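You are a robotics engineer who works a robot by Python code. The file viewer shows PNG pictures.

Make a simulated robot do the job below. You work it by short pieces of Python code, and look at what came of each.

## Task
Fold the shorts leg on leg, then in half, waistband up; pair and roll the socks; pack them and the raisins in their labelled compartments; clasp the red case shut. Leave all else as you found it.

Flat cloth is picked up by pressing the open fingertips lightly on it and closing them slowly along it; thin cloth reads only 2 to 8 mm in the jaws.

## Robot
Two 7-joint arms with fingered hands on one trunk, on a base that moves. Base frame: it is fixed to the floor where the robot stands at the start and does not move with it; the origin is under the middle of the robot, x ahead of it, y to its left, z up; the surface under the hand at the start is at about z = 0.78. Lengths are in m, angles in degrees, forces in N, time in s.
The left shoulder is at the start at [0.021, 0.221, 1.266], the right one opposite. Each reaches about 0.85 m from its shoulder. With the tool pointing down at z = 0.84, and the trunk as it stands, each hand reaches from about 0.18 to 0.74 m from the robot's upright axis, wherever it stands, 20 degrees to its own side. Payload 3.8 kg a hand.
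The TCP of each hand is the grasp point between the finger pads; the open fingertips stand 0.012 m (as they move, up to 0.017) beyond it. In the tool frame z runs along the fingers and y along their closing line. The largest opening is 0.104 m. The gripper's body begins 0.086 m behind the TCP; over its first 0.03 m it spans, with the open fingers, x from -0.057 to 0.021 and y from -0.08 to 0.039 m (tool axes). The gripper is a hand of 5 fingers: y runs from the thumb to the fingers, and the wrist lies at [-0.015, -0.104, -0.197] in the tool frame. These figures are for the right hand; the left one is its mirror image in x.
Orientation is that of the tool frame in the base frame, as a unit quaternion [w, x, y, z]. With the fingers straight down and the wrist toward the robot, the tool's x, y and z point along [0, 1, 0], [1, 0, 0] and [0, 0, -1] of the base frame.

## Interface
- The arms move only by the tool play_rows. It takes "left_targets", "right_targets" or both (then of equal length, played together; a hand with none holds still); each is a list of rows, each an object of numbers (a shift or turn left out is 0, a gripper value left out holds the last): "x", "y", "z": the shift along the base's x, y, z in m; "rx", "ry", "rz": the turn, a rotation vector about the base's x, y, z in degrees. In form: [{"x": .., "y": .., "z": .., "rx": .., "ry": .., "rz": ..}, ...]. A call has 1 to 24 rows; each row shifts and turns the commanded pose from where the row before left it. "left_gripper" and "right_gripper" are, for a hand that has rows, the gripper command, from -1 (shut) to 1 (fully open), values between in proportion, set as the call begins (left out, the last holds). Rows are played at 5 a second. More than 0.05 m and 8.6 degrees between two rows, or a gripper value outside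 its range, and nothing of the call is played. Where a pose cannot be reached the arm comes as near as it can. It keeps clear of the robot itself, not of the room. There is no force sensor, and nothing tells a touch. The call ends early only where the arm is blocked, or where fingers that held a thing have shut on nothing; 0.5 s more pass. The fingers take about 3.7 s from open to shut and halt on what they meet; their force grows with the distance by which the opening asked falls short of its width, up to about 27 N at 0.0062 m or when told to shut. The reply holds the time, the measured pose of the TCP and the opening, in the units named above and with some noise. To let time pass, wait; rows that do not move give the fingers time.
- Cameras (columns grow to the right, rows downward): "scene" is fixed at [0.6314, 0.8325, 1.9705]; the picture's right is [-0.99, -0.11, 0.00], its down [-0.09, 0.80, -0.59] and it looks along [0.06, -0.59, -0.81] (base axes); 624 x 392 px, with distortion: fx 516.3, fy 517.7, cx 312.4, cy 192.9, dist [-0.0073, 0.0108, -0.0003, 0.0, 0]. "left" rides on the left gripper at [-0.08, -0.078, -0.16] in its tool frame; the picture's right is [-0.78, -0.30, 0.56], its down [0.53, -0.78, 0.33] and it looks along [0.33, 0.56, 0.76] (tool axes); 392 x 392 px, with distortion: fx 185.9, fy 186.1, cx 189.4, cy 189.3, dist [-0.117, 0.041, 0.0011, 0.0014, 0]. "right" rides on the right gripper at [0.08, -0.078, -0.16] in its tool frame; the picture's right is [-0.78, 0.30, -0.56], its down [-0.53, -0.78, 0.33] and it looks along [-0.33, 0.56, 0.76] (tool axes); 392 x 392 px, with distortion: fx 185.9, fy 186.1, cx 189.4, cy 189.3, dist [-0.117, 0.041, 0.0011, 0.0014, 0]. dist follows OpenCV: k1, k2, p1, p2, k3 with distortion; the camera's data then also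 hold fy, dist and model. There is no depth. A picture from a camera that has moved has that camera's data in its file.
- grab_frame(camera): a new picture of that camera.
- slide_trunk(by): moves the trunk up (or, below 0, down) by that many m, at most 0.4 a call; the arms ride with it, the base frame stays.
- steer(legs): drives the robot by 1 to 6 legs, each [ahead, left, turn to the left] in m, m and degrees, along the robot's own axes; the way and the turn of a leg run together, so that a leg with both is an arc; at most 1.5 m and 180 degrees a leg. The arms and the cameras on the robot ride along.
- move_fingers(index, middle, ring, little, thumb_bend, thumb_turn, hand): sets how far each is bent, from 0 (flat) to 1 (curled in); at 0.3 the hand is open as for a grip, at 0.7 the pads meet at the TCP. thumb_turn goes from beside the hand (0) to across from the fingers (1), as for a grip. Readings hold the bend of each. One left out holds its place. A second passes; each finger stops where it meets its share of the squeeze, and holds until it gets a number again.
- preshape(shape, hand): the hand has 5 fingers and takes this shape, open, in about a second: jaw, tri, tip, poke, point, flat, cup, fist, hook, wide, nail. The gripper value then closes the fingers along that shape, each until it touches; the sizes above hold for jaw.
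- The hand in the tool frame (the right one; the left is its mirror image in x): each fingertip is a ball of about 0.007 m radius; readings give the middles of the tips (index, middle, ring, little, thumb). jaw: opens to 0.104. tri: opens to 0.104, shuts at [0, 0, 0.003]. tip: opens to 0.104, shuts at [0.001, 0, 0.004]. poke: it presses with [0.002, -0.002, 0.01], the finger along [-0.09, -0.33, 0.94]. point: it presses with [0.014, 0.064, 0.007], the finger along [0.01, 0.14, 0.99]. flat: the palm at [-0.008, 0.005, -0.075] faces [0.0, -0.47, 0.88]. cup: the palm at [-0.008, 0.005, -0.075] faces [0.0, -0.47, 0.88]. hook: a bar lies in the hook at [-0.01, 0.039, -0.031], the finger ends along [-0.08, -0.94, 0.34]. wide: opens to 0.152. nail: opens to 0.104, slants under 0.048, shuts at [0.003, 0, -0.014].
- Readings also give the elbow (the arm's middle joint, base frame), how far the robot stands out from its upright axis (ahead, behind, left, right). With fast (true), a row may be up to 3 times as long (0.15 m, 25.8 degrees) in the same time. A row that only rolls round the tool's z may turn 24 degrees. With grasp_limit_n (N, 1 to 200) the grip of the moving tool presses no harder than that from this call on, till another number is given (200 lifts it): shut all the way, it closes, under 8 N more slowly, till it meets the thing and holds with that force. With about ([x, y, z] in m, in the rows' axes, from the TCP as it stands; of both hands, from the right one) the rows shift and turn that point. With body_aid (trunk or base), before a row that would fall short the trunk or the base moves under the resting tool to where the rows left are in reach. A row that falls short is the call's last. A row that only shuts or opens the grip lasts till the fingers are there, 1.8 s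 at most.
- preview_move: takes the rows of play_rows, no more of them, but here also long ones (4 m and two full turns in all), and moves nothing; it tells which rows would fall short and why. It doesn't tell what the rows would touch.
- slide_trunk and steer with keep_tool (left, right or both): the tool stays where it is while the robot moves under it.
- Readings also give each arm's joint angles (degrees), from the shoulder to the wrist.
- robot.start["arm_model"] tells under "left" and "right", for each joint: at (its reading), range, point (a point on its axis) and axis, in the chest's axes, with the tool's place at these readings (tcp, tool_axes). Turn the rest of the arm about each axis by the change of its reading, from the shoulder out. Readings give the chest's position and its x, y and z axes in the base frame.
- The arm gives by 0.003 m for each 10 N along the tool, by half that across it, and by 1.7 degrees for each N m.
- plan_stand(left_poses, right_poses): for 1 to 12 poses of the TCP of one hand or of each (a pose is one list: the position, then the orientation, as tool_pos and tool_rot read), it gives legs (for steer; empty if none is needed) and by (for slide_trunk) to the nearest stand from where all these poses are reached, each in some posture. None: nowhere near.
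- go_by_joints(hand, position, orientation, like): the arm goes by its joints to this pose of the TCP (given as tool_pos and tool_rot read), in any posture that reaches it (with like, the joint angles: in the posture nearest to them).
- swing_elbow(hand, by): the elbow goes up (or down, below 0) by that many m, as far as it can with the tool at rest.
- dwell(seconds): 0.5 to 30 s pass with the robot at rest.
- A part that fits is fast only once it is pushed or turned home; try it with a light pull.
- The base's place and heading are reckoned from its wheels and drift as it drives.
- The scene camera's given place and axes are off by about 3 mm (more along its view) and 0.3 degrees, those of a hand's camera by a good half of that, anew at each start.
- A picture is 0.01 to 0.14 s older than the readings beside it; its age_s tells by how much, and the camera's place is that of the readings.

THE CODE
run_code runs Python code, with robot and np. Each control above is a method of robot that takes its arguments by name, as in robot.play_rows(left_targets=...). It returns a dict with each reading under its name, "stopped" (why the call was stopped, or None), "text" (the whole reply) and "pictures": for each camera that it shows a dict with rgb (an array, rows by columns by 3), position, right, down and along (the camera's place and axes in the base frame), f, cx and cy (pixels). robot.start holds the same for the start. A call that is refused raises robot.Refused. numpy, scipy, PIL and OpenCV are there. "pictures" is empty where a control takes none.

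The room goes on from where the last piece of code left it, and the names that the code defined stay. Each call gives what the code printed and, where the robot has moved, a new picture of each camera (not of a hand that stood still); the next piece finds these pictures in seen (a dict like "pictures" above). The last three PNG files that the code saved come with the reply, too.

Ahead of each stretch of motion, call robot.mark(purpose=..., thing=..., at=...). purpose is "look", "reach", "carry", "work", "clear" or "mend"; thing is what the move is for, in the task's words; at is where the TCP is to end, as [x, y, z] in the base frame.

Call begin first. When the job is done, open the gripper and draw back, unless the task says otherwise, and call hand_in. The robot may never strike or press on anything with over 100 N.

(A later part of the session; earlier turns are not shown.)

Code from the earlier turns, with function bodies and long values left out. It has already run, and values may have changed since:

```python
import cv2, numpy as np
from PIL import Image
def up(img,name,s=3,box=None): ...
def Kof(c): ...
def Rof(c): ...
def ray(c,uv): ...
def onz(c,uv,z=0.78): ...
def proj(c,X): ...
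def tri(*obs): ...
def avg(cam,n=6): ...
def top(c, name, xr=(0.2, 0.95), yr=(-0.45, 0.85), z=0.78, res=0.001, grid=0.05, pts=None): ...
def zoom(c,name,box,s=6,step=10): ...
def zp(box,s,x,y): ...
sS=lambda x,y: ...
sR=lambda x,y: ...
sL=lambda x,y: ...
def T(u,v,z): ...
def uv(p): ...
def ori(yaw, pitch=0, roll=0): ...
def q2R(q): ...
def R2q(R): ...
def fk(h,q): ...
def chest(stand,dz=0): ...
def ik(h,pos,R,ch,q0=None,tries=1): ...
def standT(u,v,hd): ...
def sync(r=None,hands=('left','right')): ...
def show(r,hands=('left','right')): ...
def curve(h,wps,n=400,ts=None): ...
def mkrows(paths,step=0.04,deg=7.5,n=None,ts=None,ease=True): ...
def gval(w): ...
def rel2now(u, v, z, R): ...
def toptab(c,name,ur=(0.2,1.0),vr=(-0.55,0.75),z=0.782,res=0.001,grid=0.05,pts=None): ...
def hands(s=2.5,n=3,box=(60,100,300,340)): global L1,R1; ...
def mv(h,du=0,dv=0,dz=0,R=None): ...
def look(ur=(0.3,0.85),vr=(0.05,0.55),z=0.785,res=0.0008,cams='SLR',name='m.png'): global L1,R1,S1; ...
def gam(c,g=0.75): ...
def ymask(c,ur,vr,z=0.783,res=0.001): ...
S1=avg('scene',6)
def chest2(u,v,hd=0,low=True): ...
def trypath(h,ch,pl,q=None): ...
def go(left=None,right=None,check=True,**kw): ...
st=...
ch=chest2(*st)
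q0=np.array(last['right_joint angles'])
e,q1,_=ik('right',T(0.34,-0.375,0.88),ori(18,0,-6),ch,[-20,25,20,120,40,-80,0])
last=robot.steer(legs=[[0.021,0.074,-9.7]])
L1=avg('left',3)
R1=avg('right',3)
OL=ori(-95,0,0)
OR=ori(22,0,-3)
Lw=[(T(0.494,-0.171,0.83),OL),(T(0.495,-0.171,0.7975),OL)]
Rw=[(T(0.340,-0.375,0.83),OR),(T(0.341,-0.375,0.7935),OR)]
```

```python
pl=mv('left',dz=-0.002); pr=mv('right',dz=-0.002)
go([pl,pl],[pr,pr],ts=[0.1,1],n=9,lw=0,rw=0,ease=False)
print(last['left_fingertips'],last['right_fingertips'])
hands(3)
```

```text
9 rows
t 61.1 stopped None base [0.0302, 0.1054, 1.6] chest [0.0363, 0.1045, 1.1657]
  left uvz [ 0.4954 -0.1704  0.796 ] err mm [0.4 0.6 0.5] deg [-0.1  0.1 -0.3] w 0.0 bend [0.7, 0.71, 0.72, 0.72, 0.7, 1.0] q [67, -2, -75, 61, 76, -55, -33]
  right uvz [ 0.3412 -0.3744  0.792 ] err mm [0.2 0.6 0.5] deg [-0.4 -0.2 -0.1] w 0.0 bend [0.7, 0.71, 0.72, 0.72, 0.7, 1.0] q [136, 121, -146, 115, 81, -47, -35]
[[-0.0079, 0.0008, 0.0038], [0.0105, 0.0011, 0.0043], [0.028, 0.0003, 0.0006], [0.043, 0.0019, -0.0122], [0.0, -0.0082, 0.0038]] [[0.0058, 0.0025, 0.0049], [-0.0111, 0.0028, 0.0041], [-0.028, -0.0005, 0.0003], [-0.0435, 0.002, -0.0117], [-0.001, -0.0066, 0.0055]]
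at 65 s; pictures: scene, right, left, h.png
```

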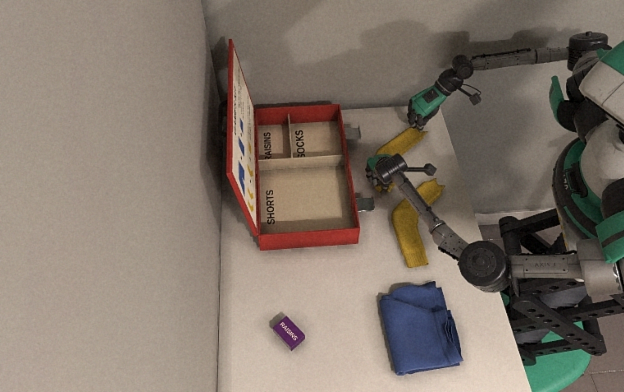

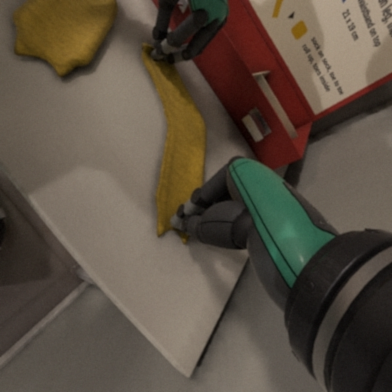

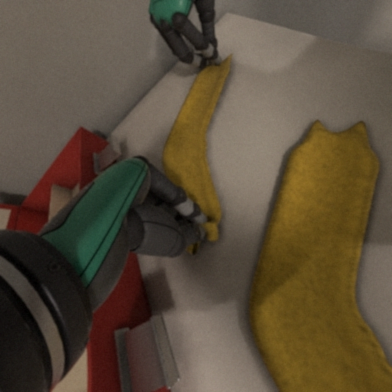

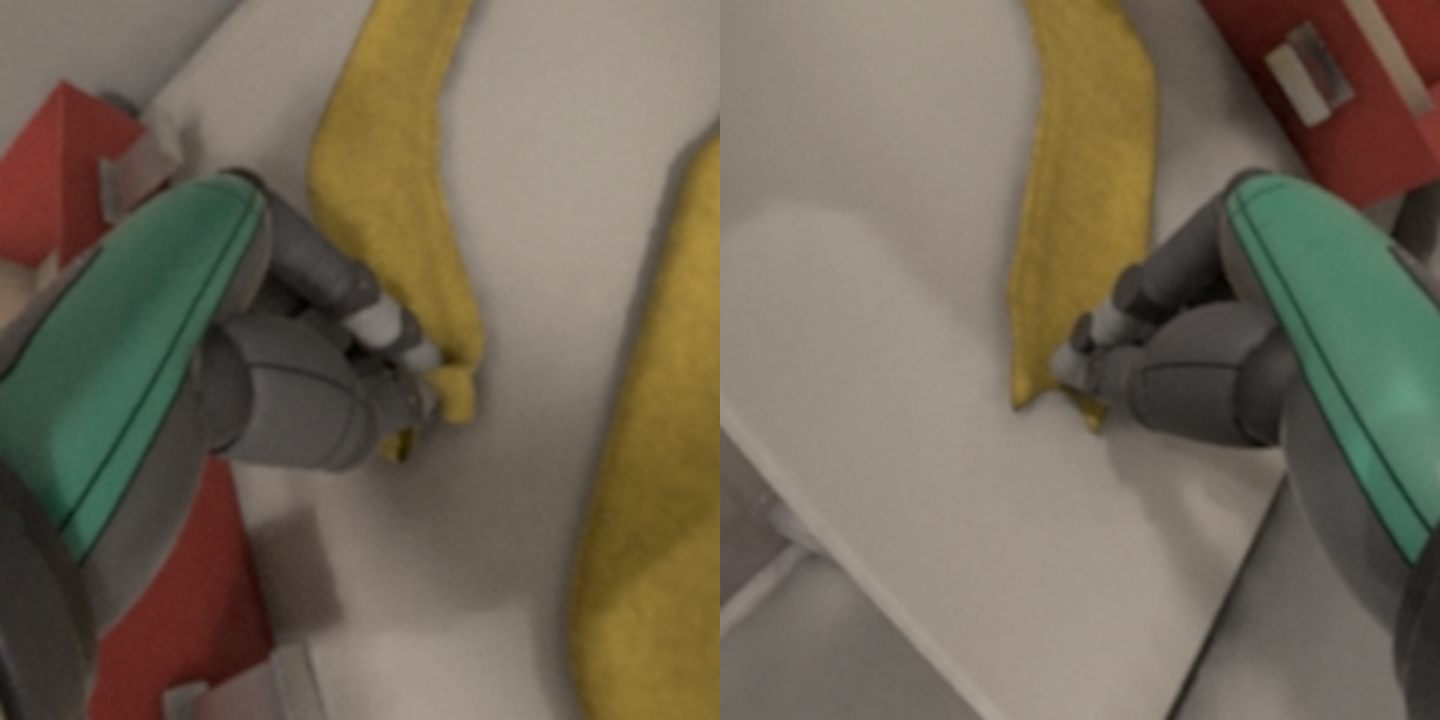

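```python
R1=avg('right',10);L1=avg('left',10)
a=zoom(gam(R1,0.6),None,(140,180,230,260),9); b=zoom(gam(L1,0.6),None,(165,10,255,90),9)
Image.fromarray(np.hstack([a,b])).save('a.png')
look(ur=(0.27,0.58),vr=(-0.45,-0.05),res=0.0007)
```

```text
at 83 s; pictures: a.png, m.png
```

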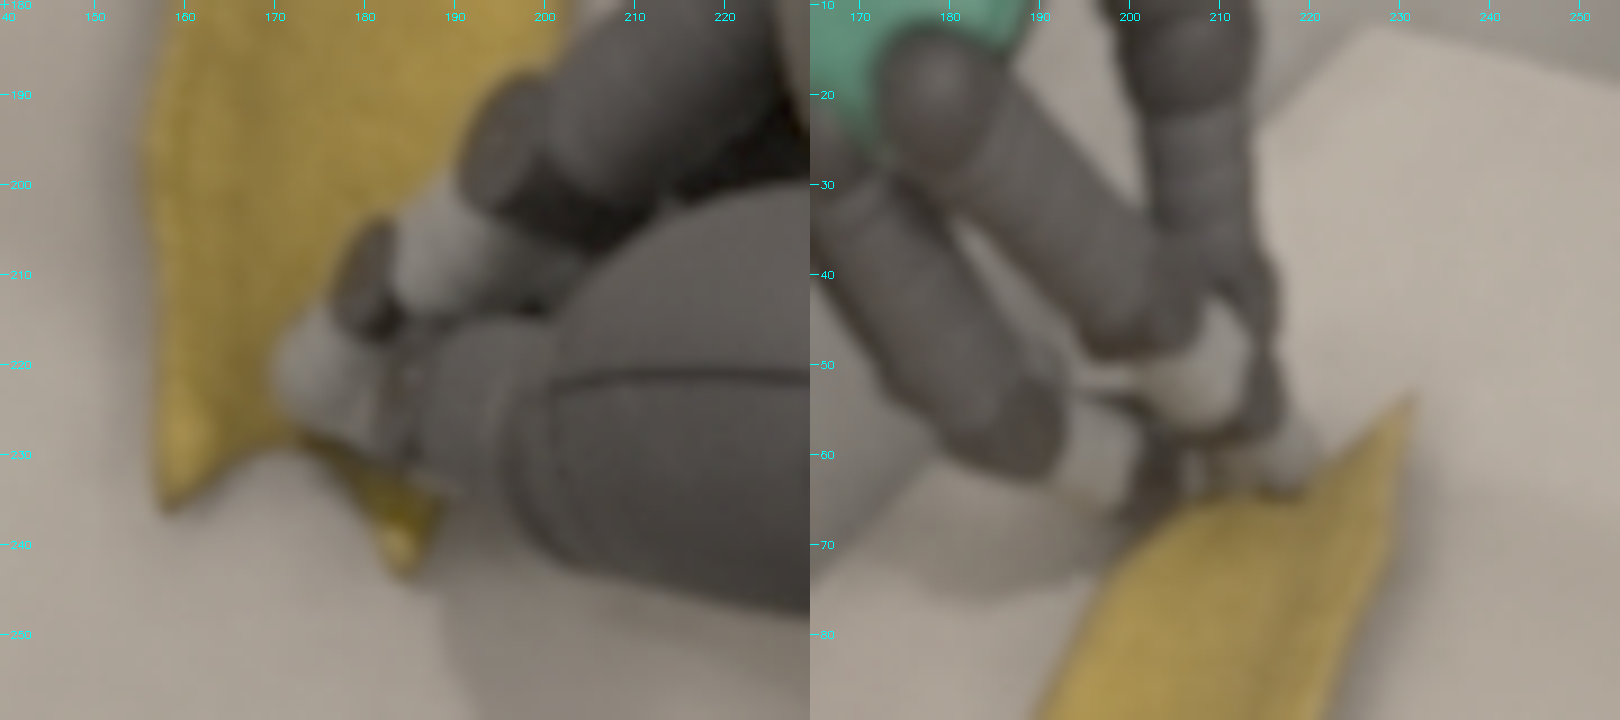

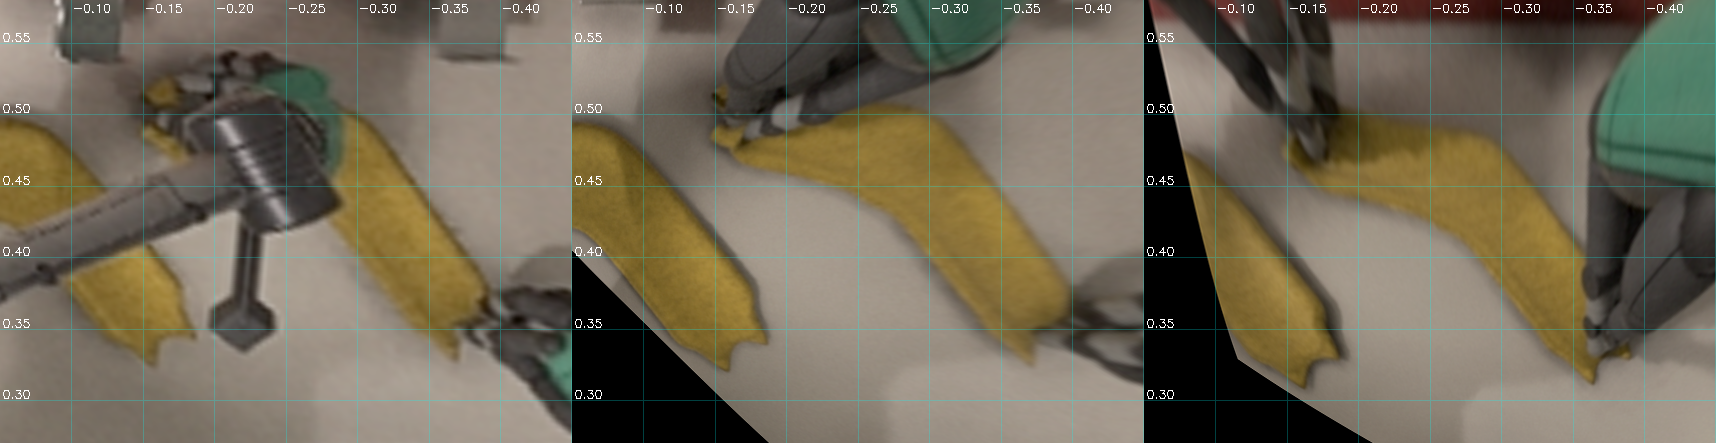

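```python
robot.mark(purpose='mend',thing='sock',at=[float(x) for x in T(0.361,-0.352,0.791)])
OR=ori(32,0,-3)
pl=mv('left',dv=-0.010,dz=0.003)
go([mv('left',dz=0.002),mv('left',dv=-0.005,dz=0.003),pl],[(T(0.346,-0.370,0.81),ori(25,0,-3)),(T(0.359,-0.354,0.812),OR),(T(0.360,-0.353,0.7905),OR)],ts=[0.25,0.7,1],n=10,rw=0.04)
print(last['right_fingertips'])
hands(3,n=1)
```

```text
10 rows
t 86.4 stopped None base [0.0302, 0.1054, 1.6] chest [0.0365, 0.1046, 1.1652]
  left uvz [ 0.4957 -0.1799  0.7991] err mm [0.7 1.1 0.6] deg [-0.1  0.1 -0.3] w 0.0 bend [0.7, 0.71, 0.72, 0.72, 0.7, 1.0] q [74, -2, -86, 59, 87, -50, -32]
  right uvz [ 0.3602 -0.353   0.791 ] err mm [ 0.2 -0.   0.5] deg [-0.1 -0.1 -0.1] w 0.0393 bend [0.54, 0.55, 0.54, 0.55, 0.55, 1.0] q [118, 103, -137, 112, 99, -35, -44]
[[0.0067, 0.0271, 0.0036], [-0.0104, 0.0275, 0.0039], [-0.0268, 0.028, 0.0011], [-0.0419, 0.0292, -0.0126], [-0.0004, -0.0277, 0.0027]]
at 86 s; pictures: scene, right, left, h.png
```

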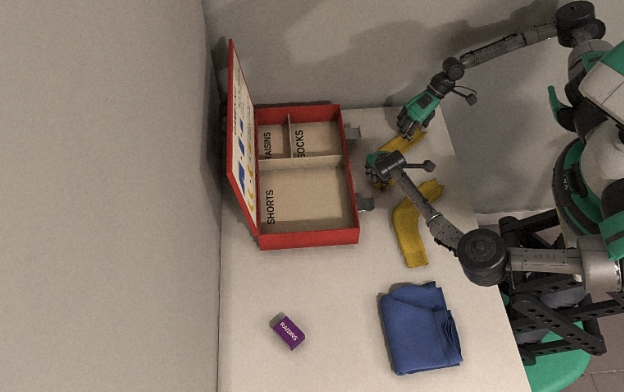

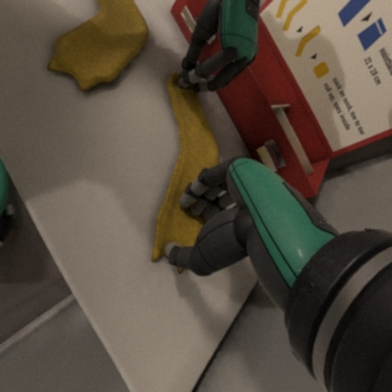

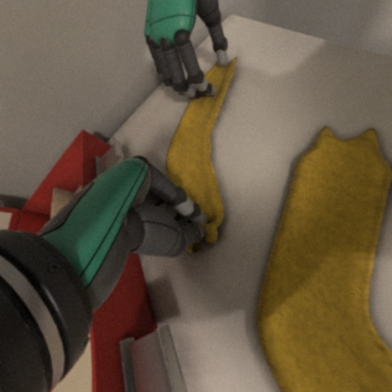

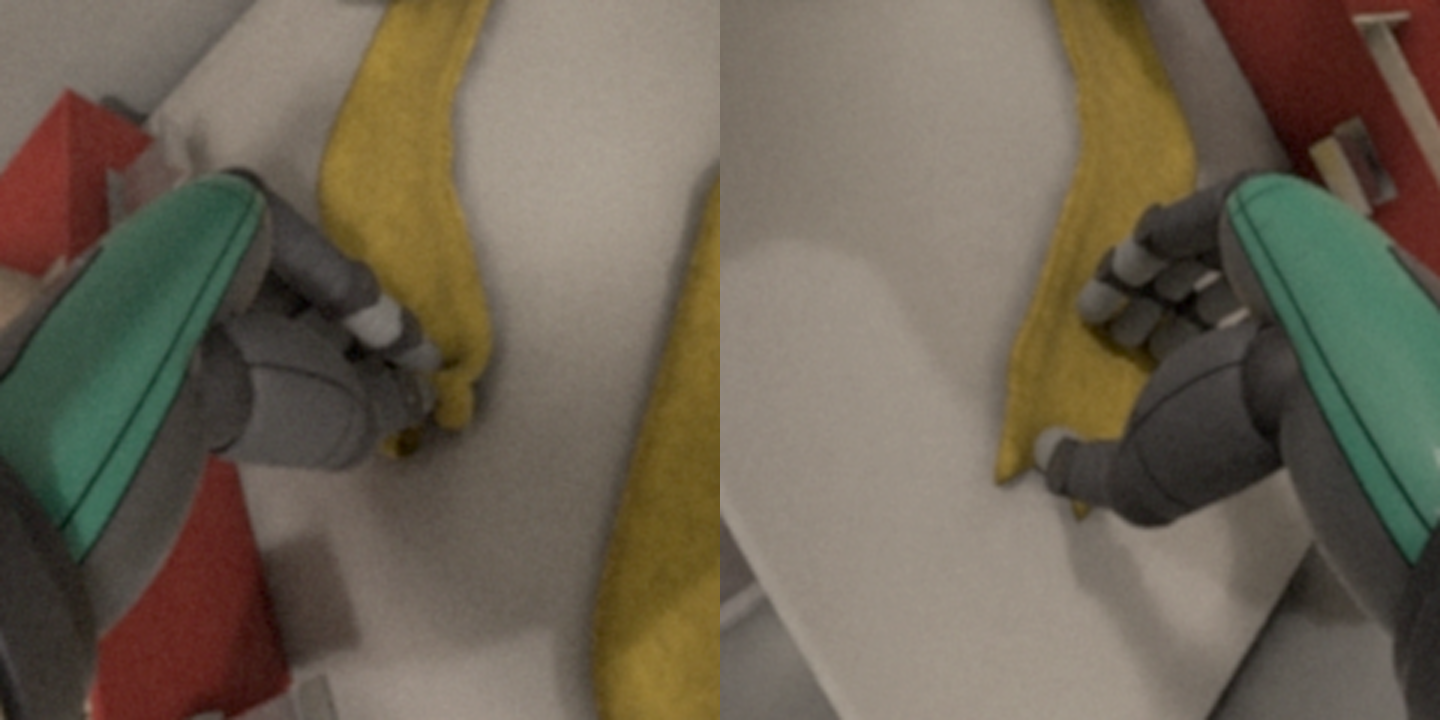

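```python
go(right=[mv('right',dz=-0.003)],n=2)
print(last['right_fingertips'],uv(last['right_elbow']))
```

```text
2 rows
t 87.3 stopped None base [0.0302, 0.1054, 1.5] chest [0.0367, 0.1049, 1.1651]
  right uvz [ 0.3608 -0.3524  0.7904] err mm [0.8 0.6 2.9] deg [-0.2 -0.2 -0.1] w 0.0395 bend [0.55, 0.55, 0.54, 0.55, 0.54, 1.0] q [112, 102, -133, 112, 101, -33, -45]
[[0.0067, 0.0271, 0.0036], [-0.0104, 0.0275, 0.0039], [-0.0268, 0.028, 0.0011], [-0.0419, 0.0292, -0.0126], [-0.0001, -0.029, 0.0034]] [-0.0234 -0.4091  1.13  ]
at 87 s; pictures: scene
```

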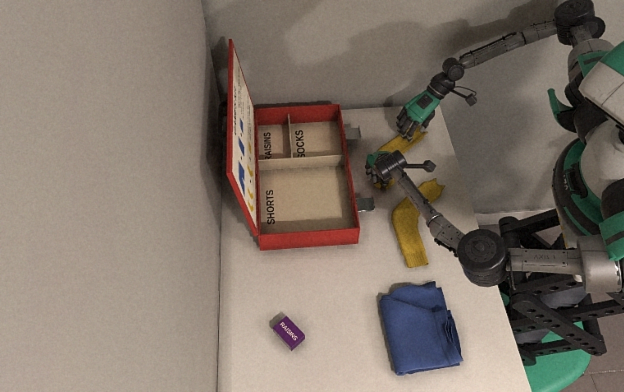

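```python
pr=mv('right',dz=0.0013,R=ori(32,-1,-3)); pl=mv('left',du=-0.004,dv=-0.008,dz=0.001)
go([mv('left'),pl],[pr,pr],ts=[0.1,1],n=9,rw=0,ease=False)
print(last['right_fingertips'])
hands(3,n=1)
```

```text
9 rows
t 89.6 stopped None base [0.0302, 0.1054, 1.5] chest [0.0365, 0.1047, 1.1652]
  left uvz [ 0.4907 -0.1878  0.8004] err mm [-0.3  1.2  0.9] deg [-0.2  0.1 -0.3] w 0.0 bend [0.7, 0.71, 0.72, 0.72, 0.7, 1.0] q [74, -4, -86, 58, 86, -50, -32]
  right uvz [ 0.3609 -0.3527  0.7913] err mm [0.9 0.3 2.5] deg [ 0.1 -0.2 -0.2] w 0.0 bend [0.67, 0.71, 0.72, 0.72, 0.7, 1.0] q [112, 102, -132, 112, 99, -34, -43]
[[0.0061, 0.0055, 0.0049], [-0.013, 0.0005, 0.0034], [-0.0275, -0.0017, -0.0002], [-0.0426, 0.0012, -0.012], [-0.0003, -0.0058, 0.0042]]
at 90 s; pictures: scene, right, left, h.png
```

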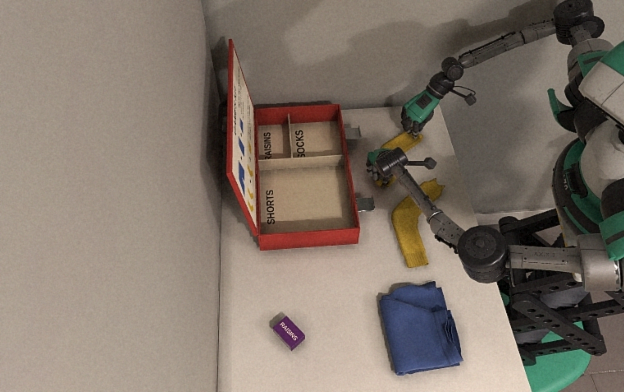

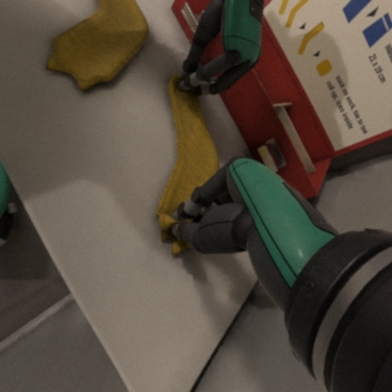

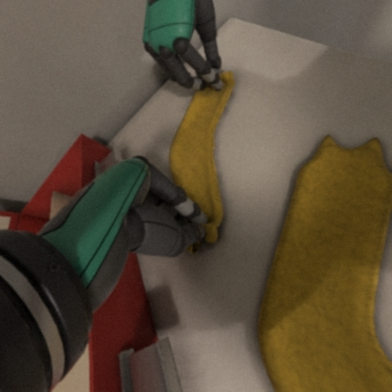

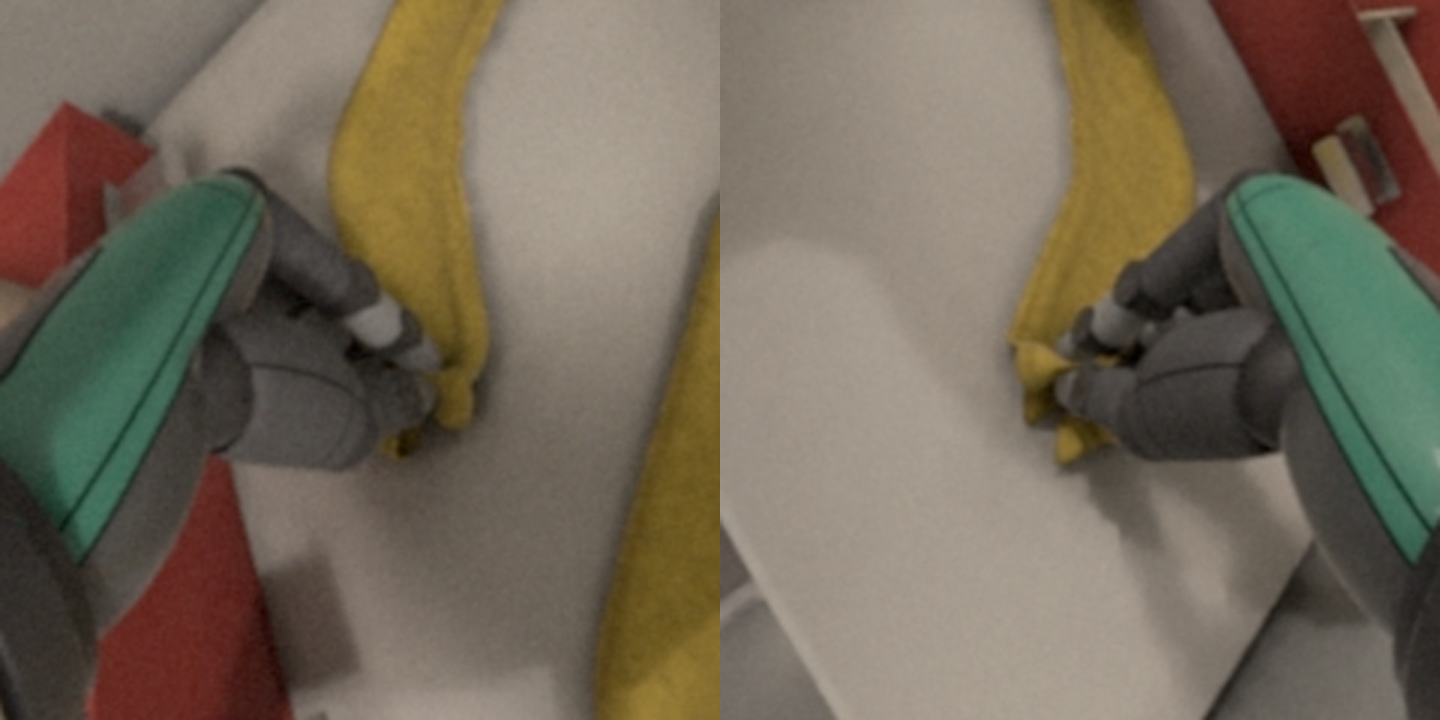

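```python
robot.mark(purpose='carry',thing='sock',at=[float(x) for x in T(0.453,0.054,0.803)])
Lw=[(T(0.478,-0.172,0.85),ori(-93,0,0)),(T(0.466,-0.06,0.872),ori(-88,0,0)),(T(0.462,0.048,0.85),ori(-83,0,0))]
Rw=[(T(0.354,-0.340,0.845),ori(34,0,-2)),(T(0.365,-0.238,0.867),ori(38,0,-1)),(T(0.379,-0.133,0.845),ori(42,0,0))]
go(Lw,Rw,ts=[0.28,0.64,1],n=14)
print(uv(last['right_elbow']))
def look1(ur=(0.27,0.58),vr=(-0.25,0.15),z=0.785,res=0.0007,cams='SLR',name='m.png'):
    global S1,L1,R1
    ims=[]
    for k,cam in (('S','scene'),('L','left'),('R','right')):
        if k in cams:
            c=robot.grab_frame(camera=cam)['pictures'][cam]; globals()[k+'1']=c
            ims.append(toptab(gam(c),None,ur,vr,z-(0.005 if k=='R' else 0),res))
    Image.fromarray(np.hstack(ims)).save(name)
def hv(box=(60,100,300,340),s=3):
    f=lambda c:cv2.resize(gam(c,0.7)['rgb'][box[1]:box[3],box[0]:box[2]],None,fx=s,fy=s,interpolation=cv2.INTER_CUBIC)
    Image.fromarray(np.hstack([f(L1),f(R1)])).save('h.png')
look1(); hv((0,0,392,392),2)
```

```text
14 rows
t 93.5 stopped None base [0.0302, 0.1054, 1.5] chest [0.0363, 0.1043, 1.1661]
  left uvz [0.4621 0.0488 0.8505] err mm [0.1 0.8 0.5] deg [ 0.   0.  -0.3] w 0.0 bend [0.7, 0.71, 0.72, 0.72, 0.7, 1.0] q [76, 48, -87, 115, 77, -48, -8]
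  right uvz [ 0.3785 -0.1329  0.845 ] err mm [-0.5  0.1  0. ] deg [-0.2  0.1 -0.2] w 0.0 bend [0.66, 0.72, 0.72, 0.72, 0.7, 1.0] q [98, 81, -116, 136, 66, -36, 9]
[ 0.0791 -0.4209  1.149 ]
at 94 s; pictures: scene, right, left, m.png, h.png
```

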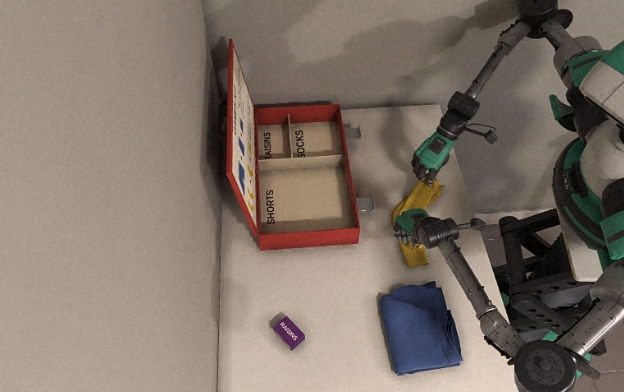

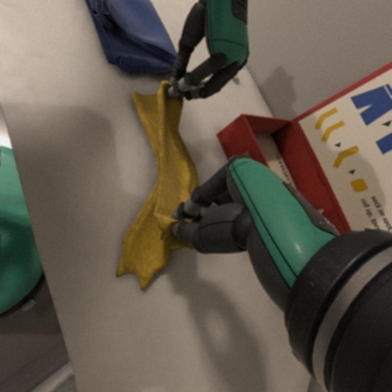

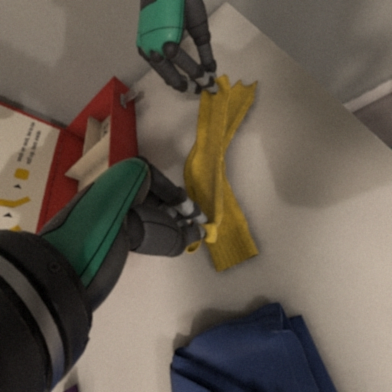

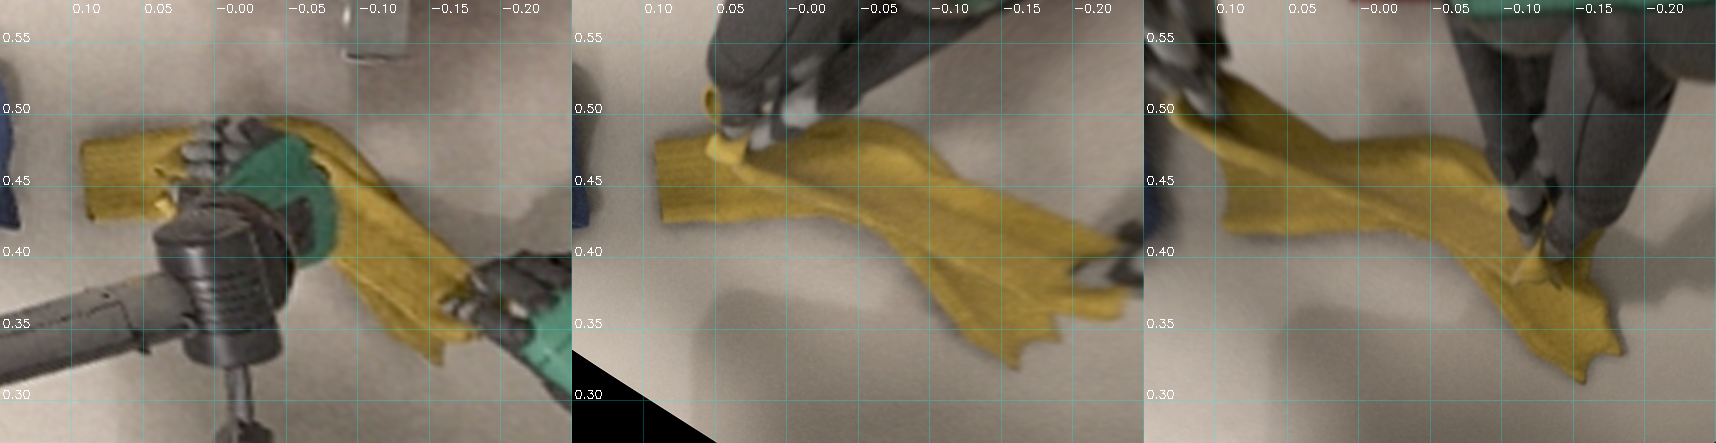

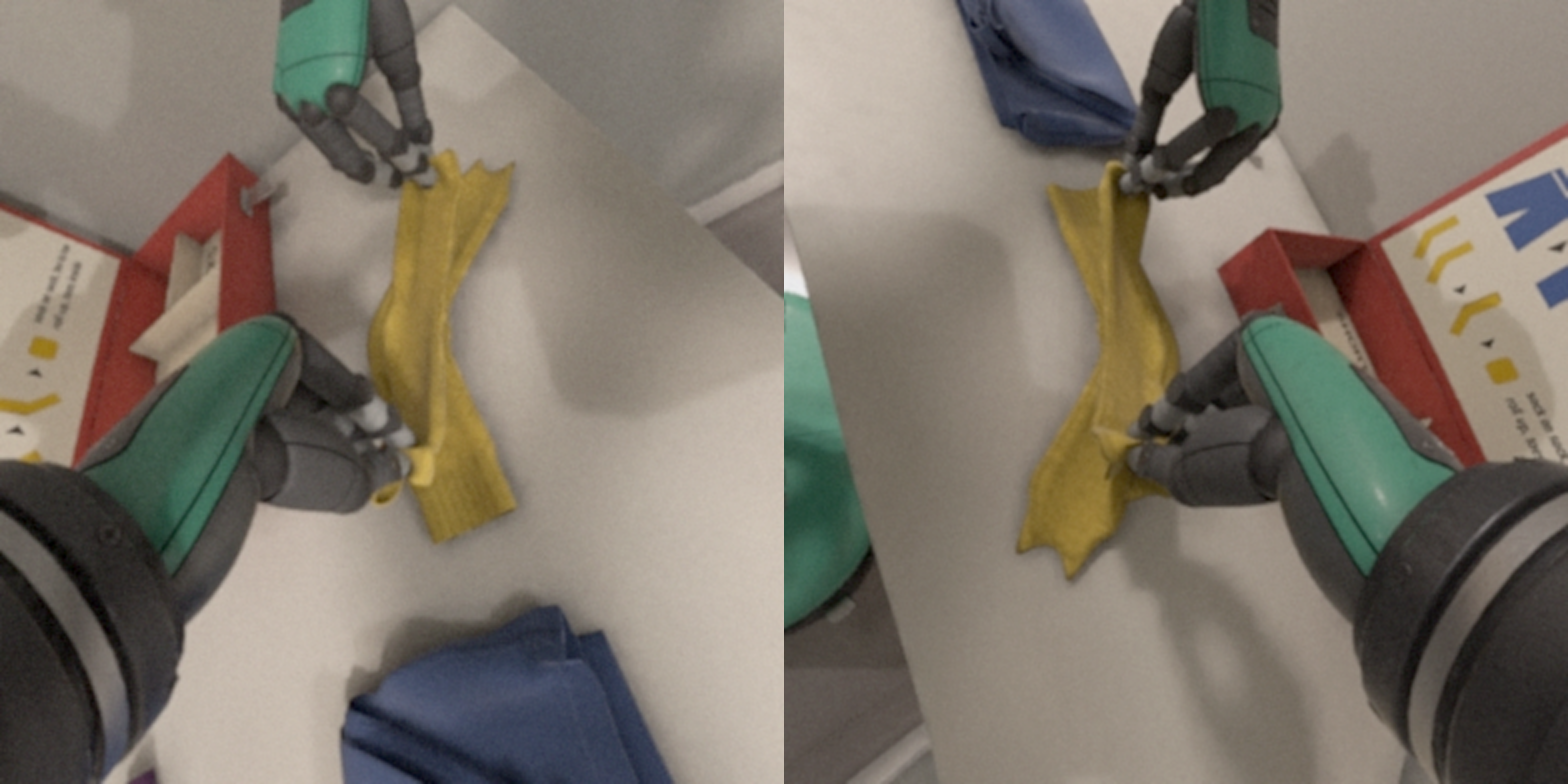

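```python
Lw=[(T(0.459,0.052,0.822),None),(T(0.453,0.054,0.804),None)]
Rw=[(T(0.376,-0.133,0.817),None),(T(0.370,-0.131,0.799),None)]
go(Lw,Rw,ts=[0.5,1],n=6)
print(uv(last['right_elbow']))
if last['right_joint angles'][1]<85:
    last=robot.swing_elbow(hand='right',by=-0.2); show(last,['right']); print(uv(last['right_elbow']))
look1(); hv((0,0,392,392),2)
```

```text
6 rows
t 95.0 stopped None base [0.0302, 0.1054, 1.5] chest [0.0365, 0.1046, 1.1656]
  left uvz [0.4537 0.0548 0.8043] err mm [0.7 0.8 0.3] deg [ 0.1  0.  -0.2] w 0.0 bend [0.7, 0.71, 0.72, 0.72, 0.7, 1.0] q [72, 48, -89, 114, 72, -44, -8]
  right uvz [ 0.3703 -0.13    0.7992] err mm [0.3 1.  0.2] deg [-0.3 -0.  -0.2] w 0.0 bend [0.66, 0.72, 0.72, 0.72, 0.7, 1.0] q [96, 78, -122, 133, 54, -30, 16]
[ 0.0936 -0.4195  1.1431]
t 98.2 stopped None base [0.0302, 0.1054, 1.5] chest [0.0363, 0.1045, 1.1663]
  right uvz [ 0.37   -0.1302  0.7993] err mm [-0.   0.8  0.3] deg [-0.  -0.1 -0.1] w 0.0 bend [0.67, 0.72, 0.72, 0.72, 0.7, 1.0] q [-8, 48, -8, 132, 53, -64, -18]
[-1.000e-04 -3.361e-01  9.619e-01]
at 98 s; pictures: scene, right, left, m.png, h.png
```

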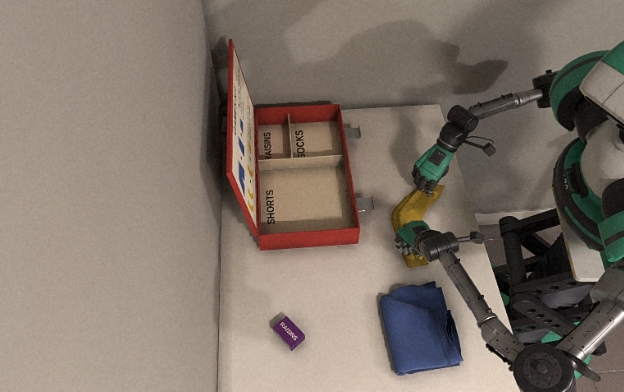

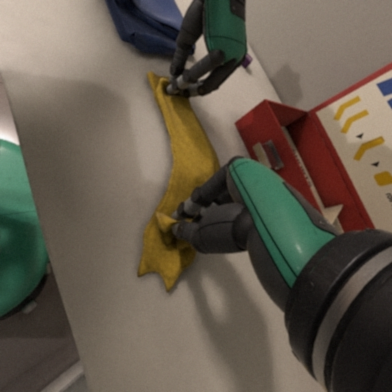

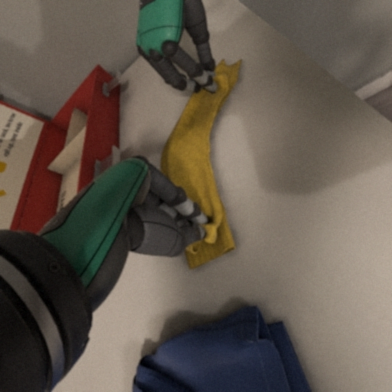

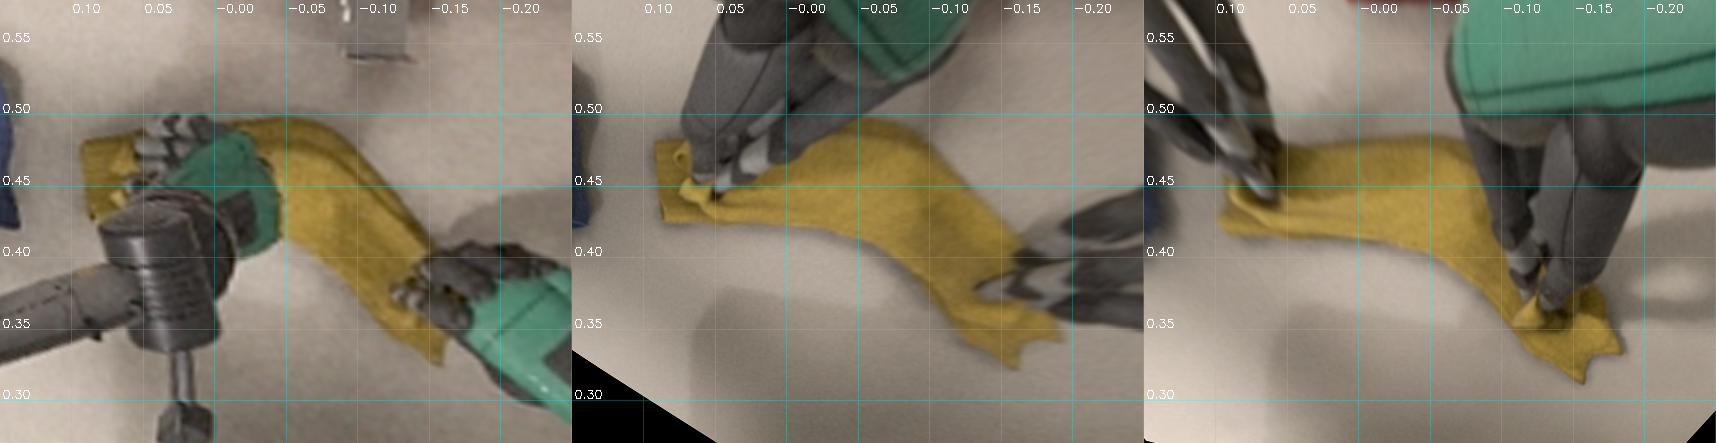

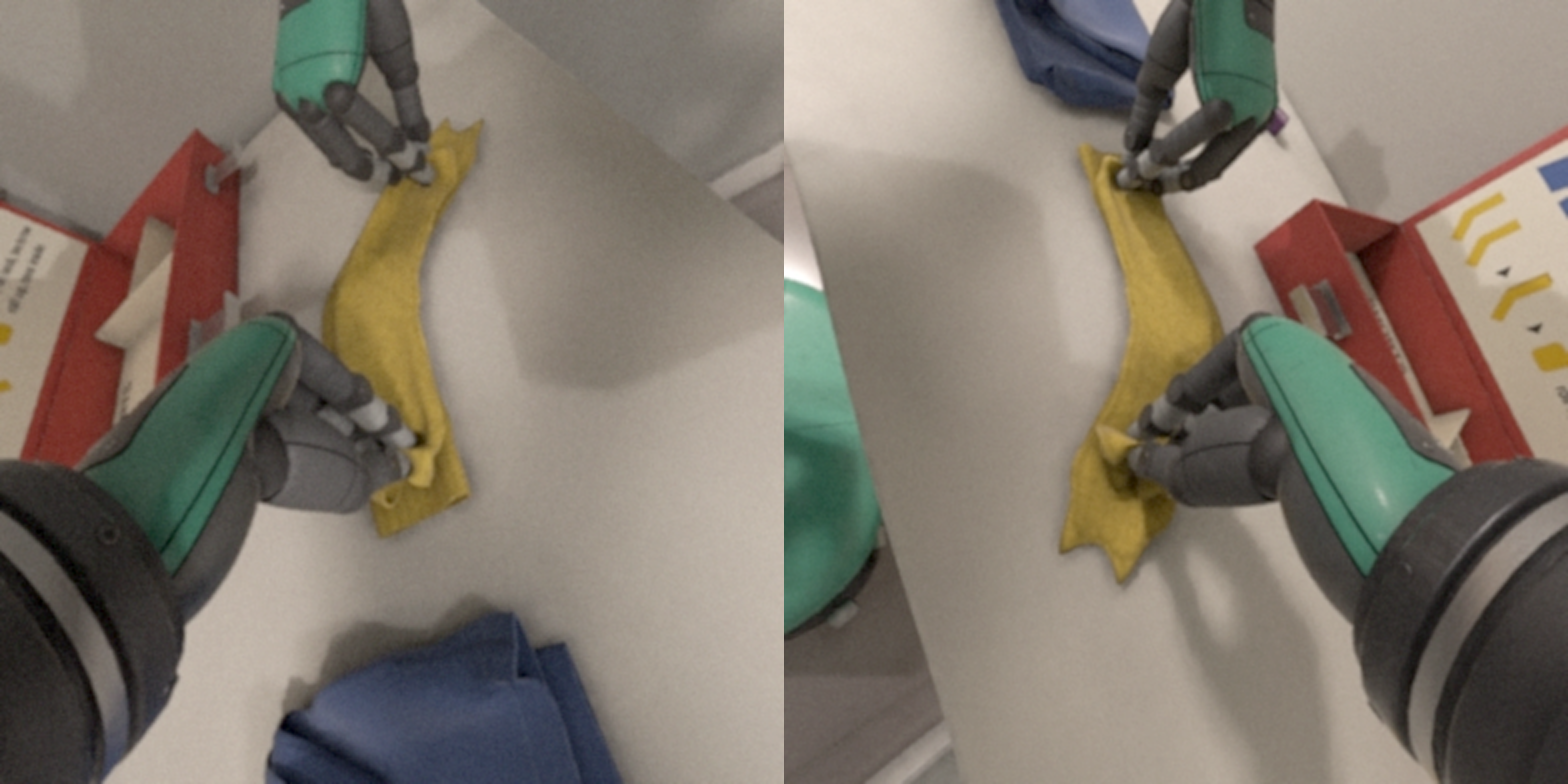

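```python
robot.mark(purpose='clear',thing='sock',at=[float(x) for x in T(0.45,0.085,0.86)])
d=np.array([np.cos(np.radians(41)),np.sin(np.radians(41))])
Lw=[mv('left',dv=0.02,dz=-0.001),mv('left',dv=0.028,dz=0.015),mv('left',dv=0.03,dz=0.05)]
Rw=[mv('right',*(-0.02*d),-0.001),mv('right',*(-0.026*d),0.015),mv('right',*(-0.028*d),0.035)]
go(Lw,Rw,ts=[0.65,0.8,1],n=12,lw=0.042,rw=0.045,ease=False)
look1(); hv((60,60,330,330),3)
```

```text
12 rows
t 101.0 stopped None base [0.0302, 0.1054, 1.6] chest [0.0362, 0.1045, 1.166]
  left uvz [0.4532 0.0848 0.8549] err mm [0.2 0.8 0.9] deg [ 0.  -0.2 -0.3] w 0.0425 bend [0.54, 0.54, 0.54, 0.54, 0.54, 1.0] q [76, 55, -87, 120, 79, -48, -11]
  right uvz [ 0.3488 -0.1486  0.8346] err mm [-0.1  0.8  0.6] deg [-0.1 -0.1  0. ] w 0.045 bend [0.53, 0.53, 0.53, 0.53, 0.52, 1.0] q [-15, 53, 3, 139, 60, -66, -17]
at 101 s; pictures: scene, right, left, m.png, h.png
```

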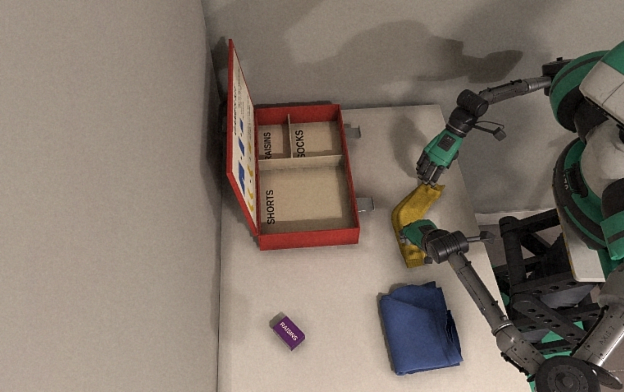

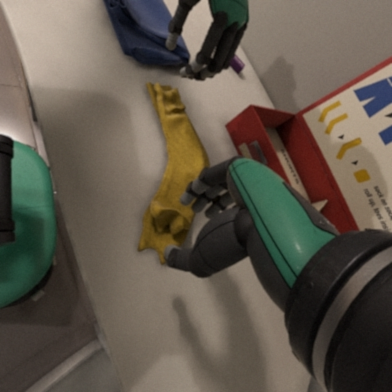

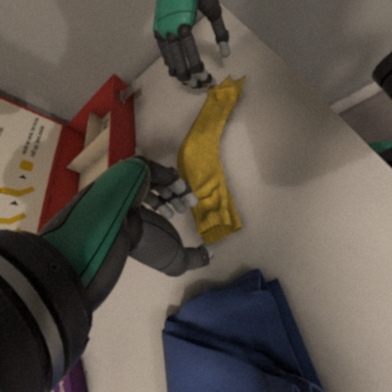

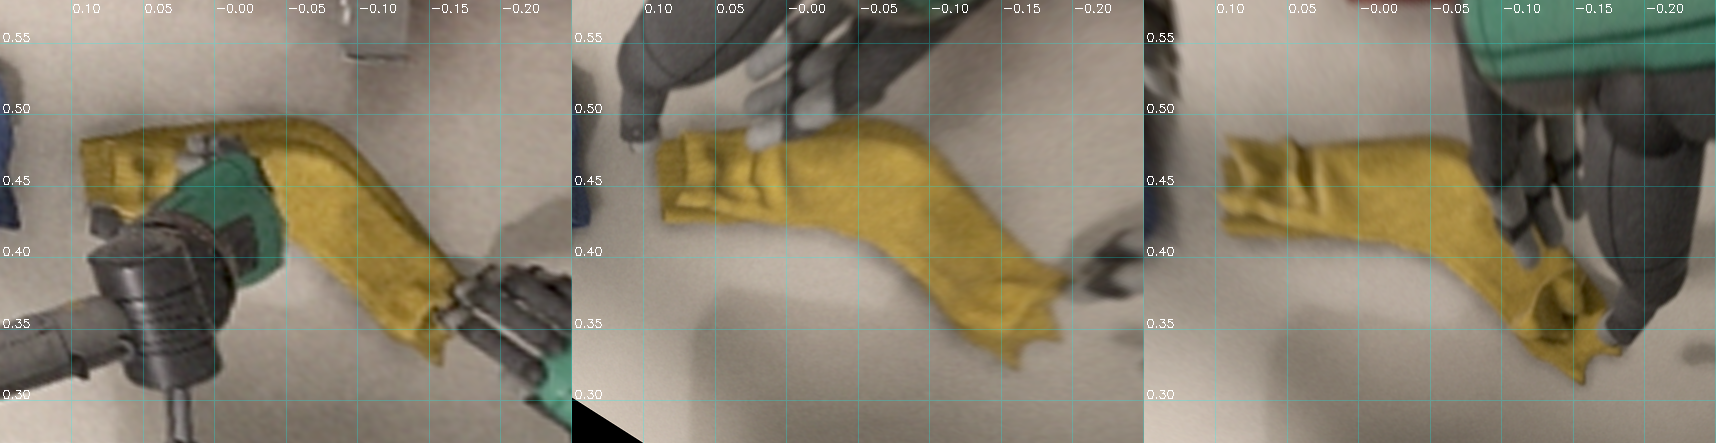

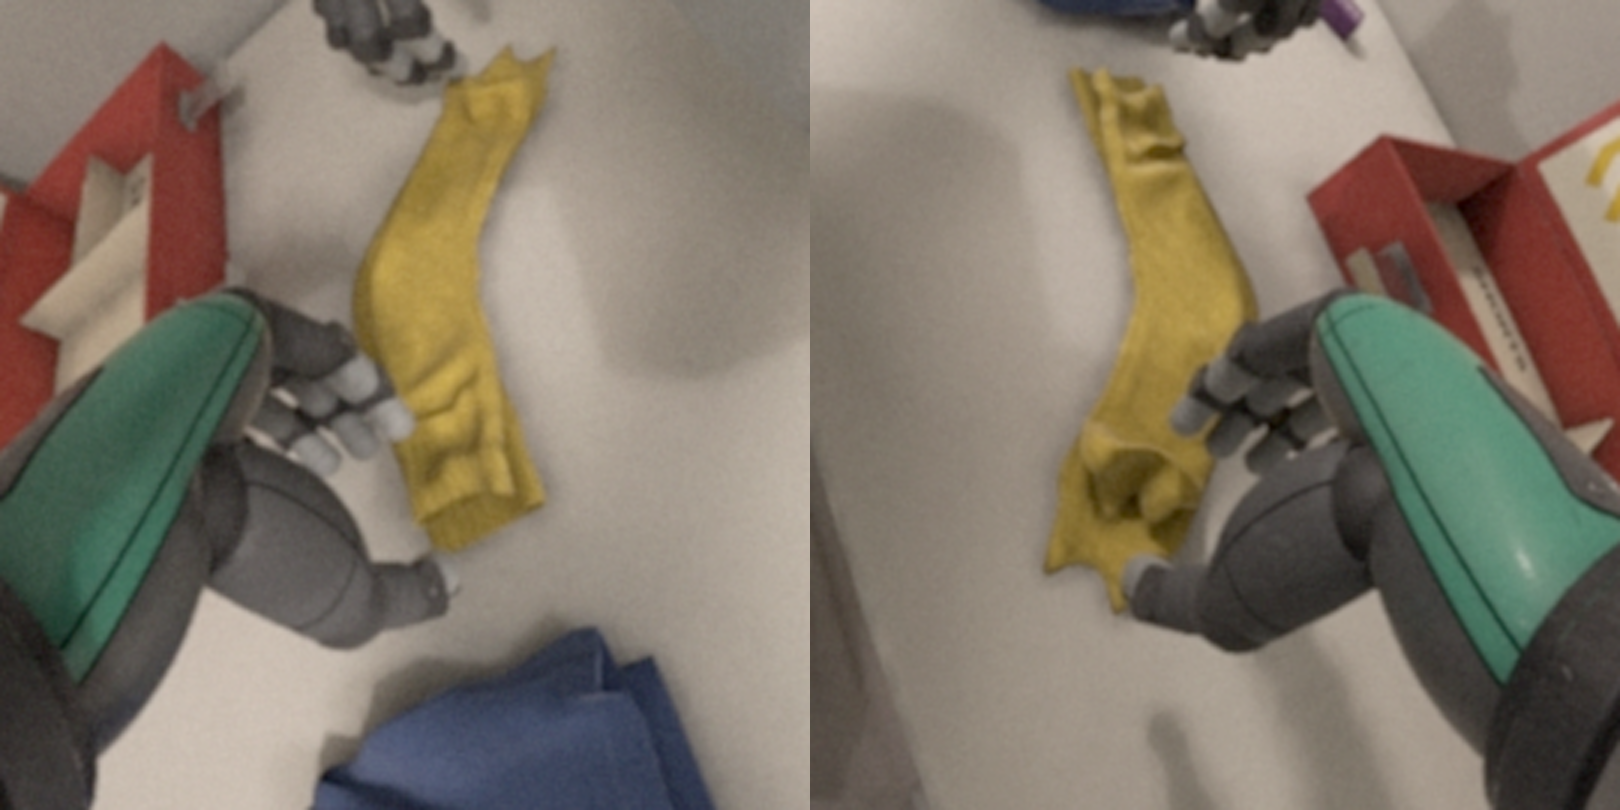

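```python
robot.mark(purpose='reach',thing='socks toes',at=[float(x) for x in T(0.353,-0.141,0.79)])
OR=ori(41,2,0)
go([mv('left',dv=0.05,dz=0.03),(T(0.46,0.20,0.90),ori(-80,5,0))],[(T(0.353,-0.142,0.815),OR),(T(0.353,-0.141,0.7905),OR)],ts=[0.45,1],n=7,rw=0.042)
print(last['right_fingertips'])
look1(); hv((60,60,330,330),3)
```

```text
7 rows
t 103.0 stopped None base [0.0302, 0.1054, 1.6] chest [0.0361, 0.1046, 1.1666]
  left uvz [0.4602 0.2013 0.9005] err mm [0.2 1.3 0.5] deg [-0.  -0.   0.1] w 0.0425 bend [0.54, 0.54, 0.54, 0.54, 0.54, 1.0] q [74, 81, -80, 127, 102, -45, -35]
  right uvz [ 0.3533 -0.1405  0.7919] err mm [0.3 0.5 1.4] deg [-0.1 -0.1  0. ] w 0.043 bend [0.54, 0.54, 0.54, 0.54, 0.53, 1.0] q [-17, 49, -2, 134, 55, -59, -21]
[[0.0062, 0.0277, 0.0038], [-0.0104, 0.0281, 0.0039], [-0.0283, 0.029, 0.0002], [-0.0429, 0.0312, -0.0125], [0.0005, -0.0288, 0.0034]]
at 103 s; pictures: scene, right, left, m.png, h.png
```

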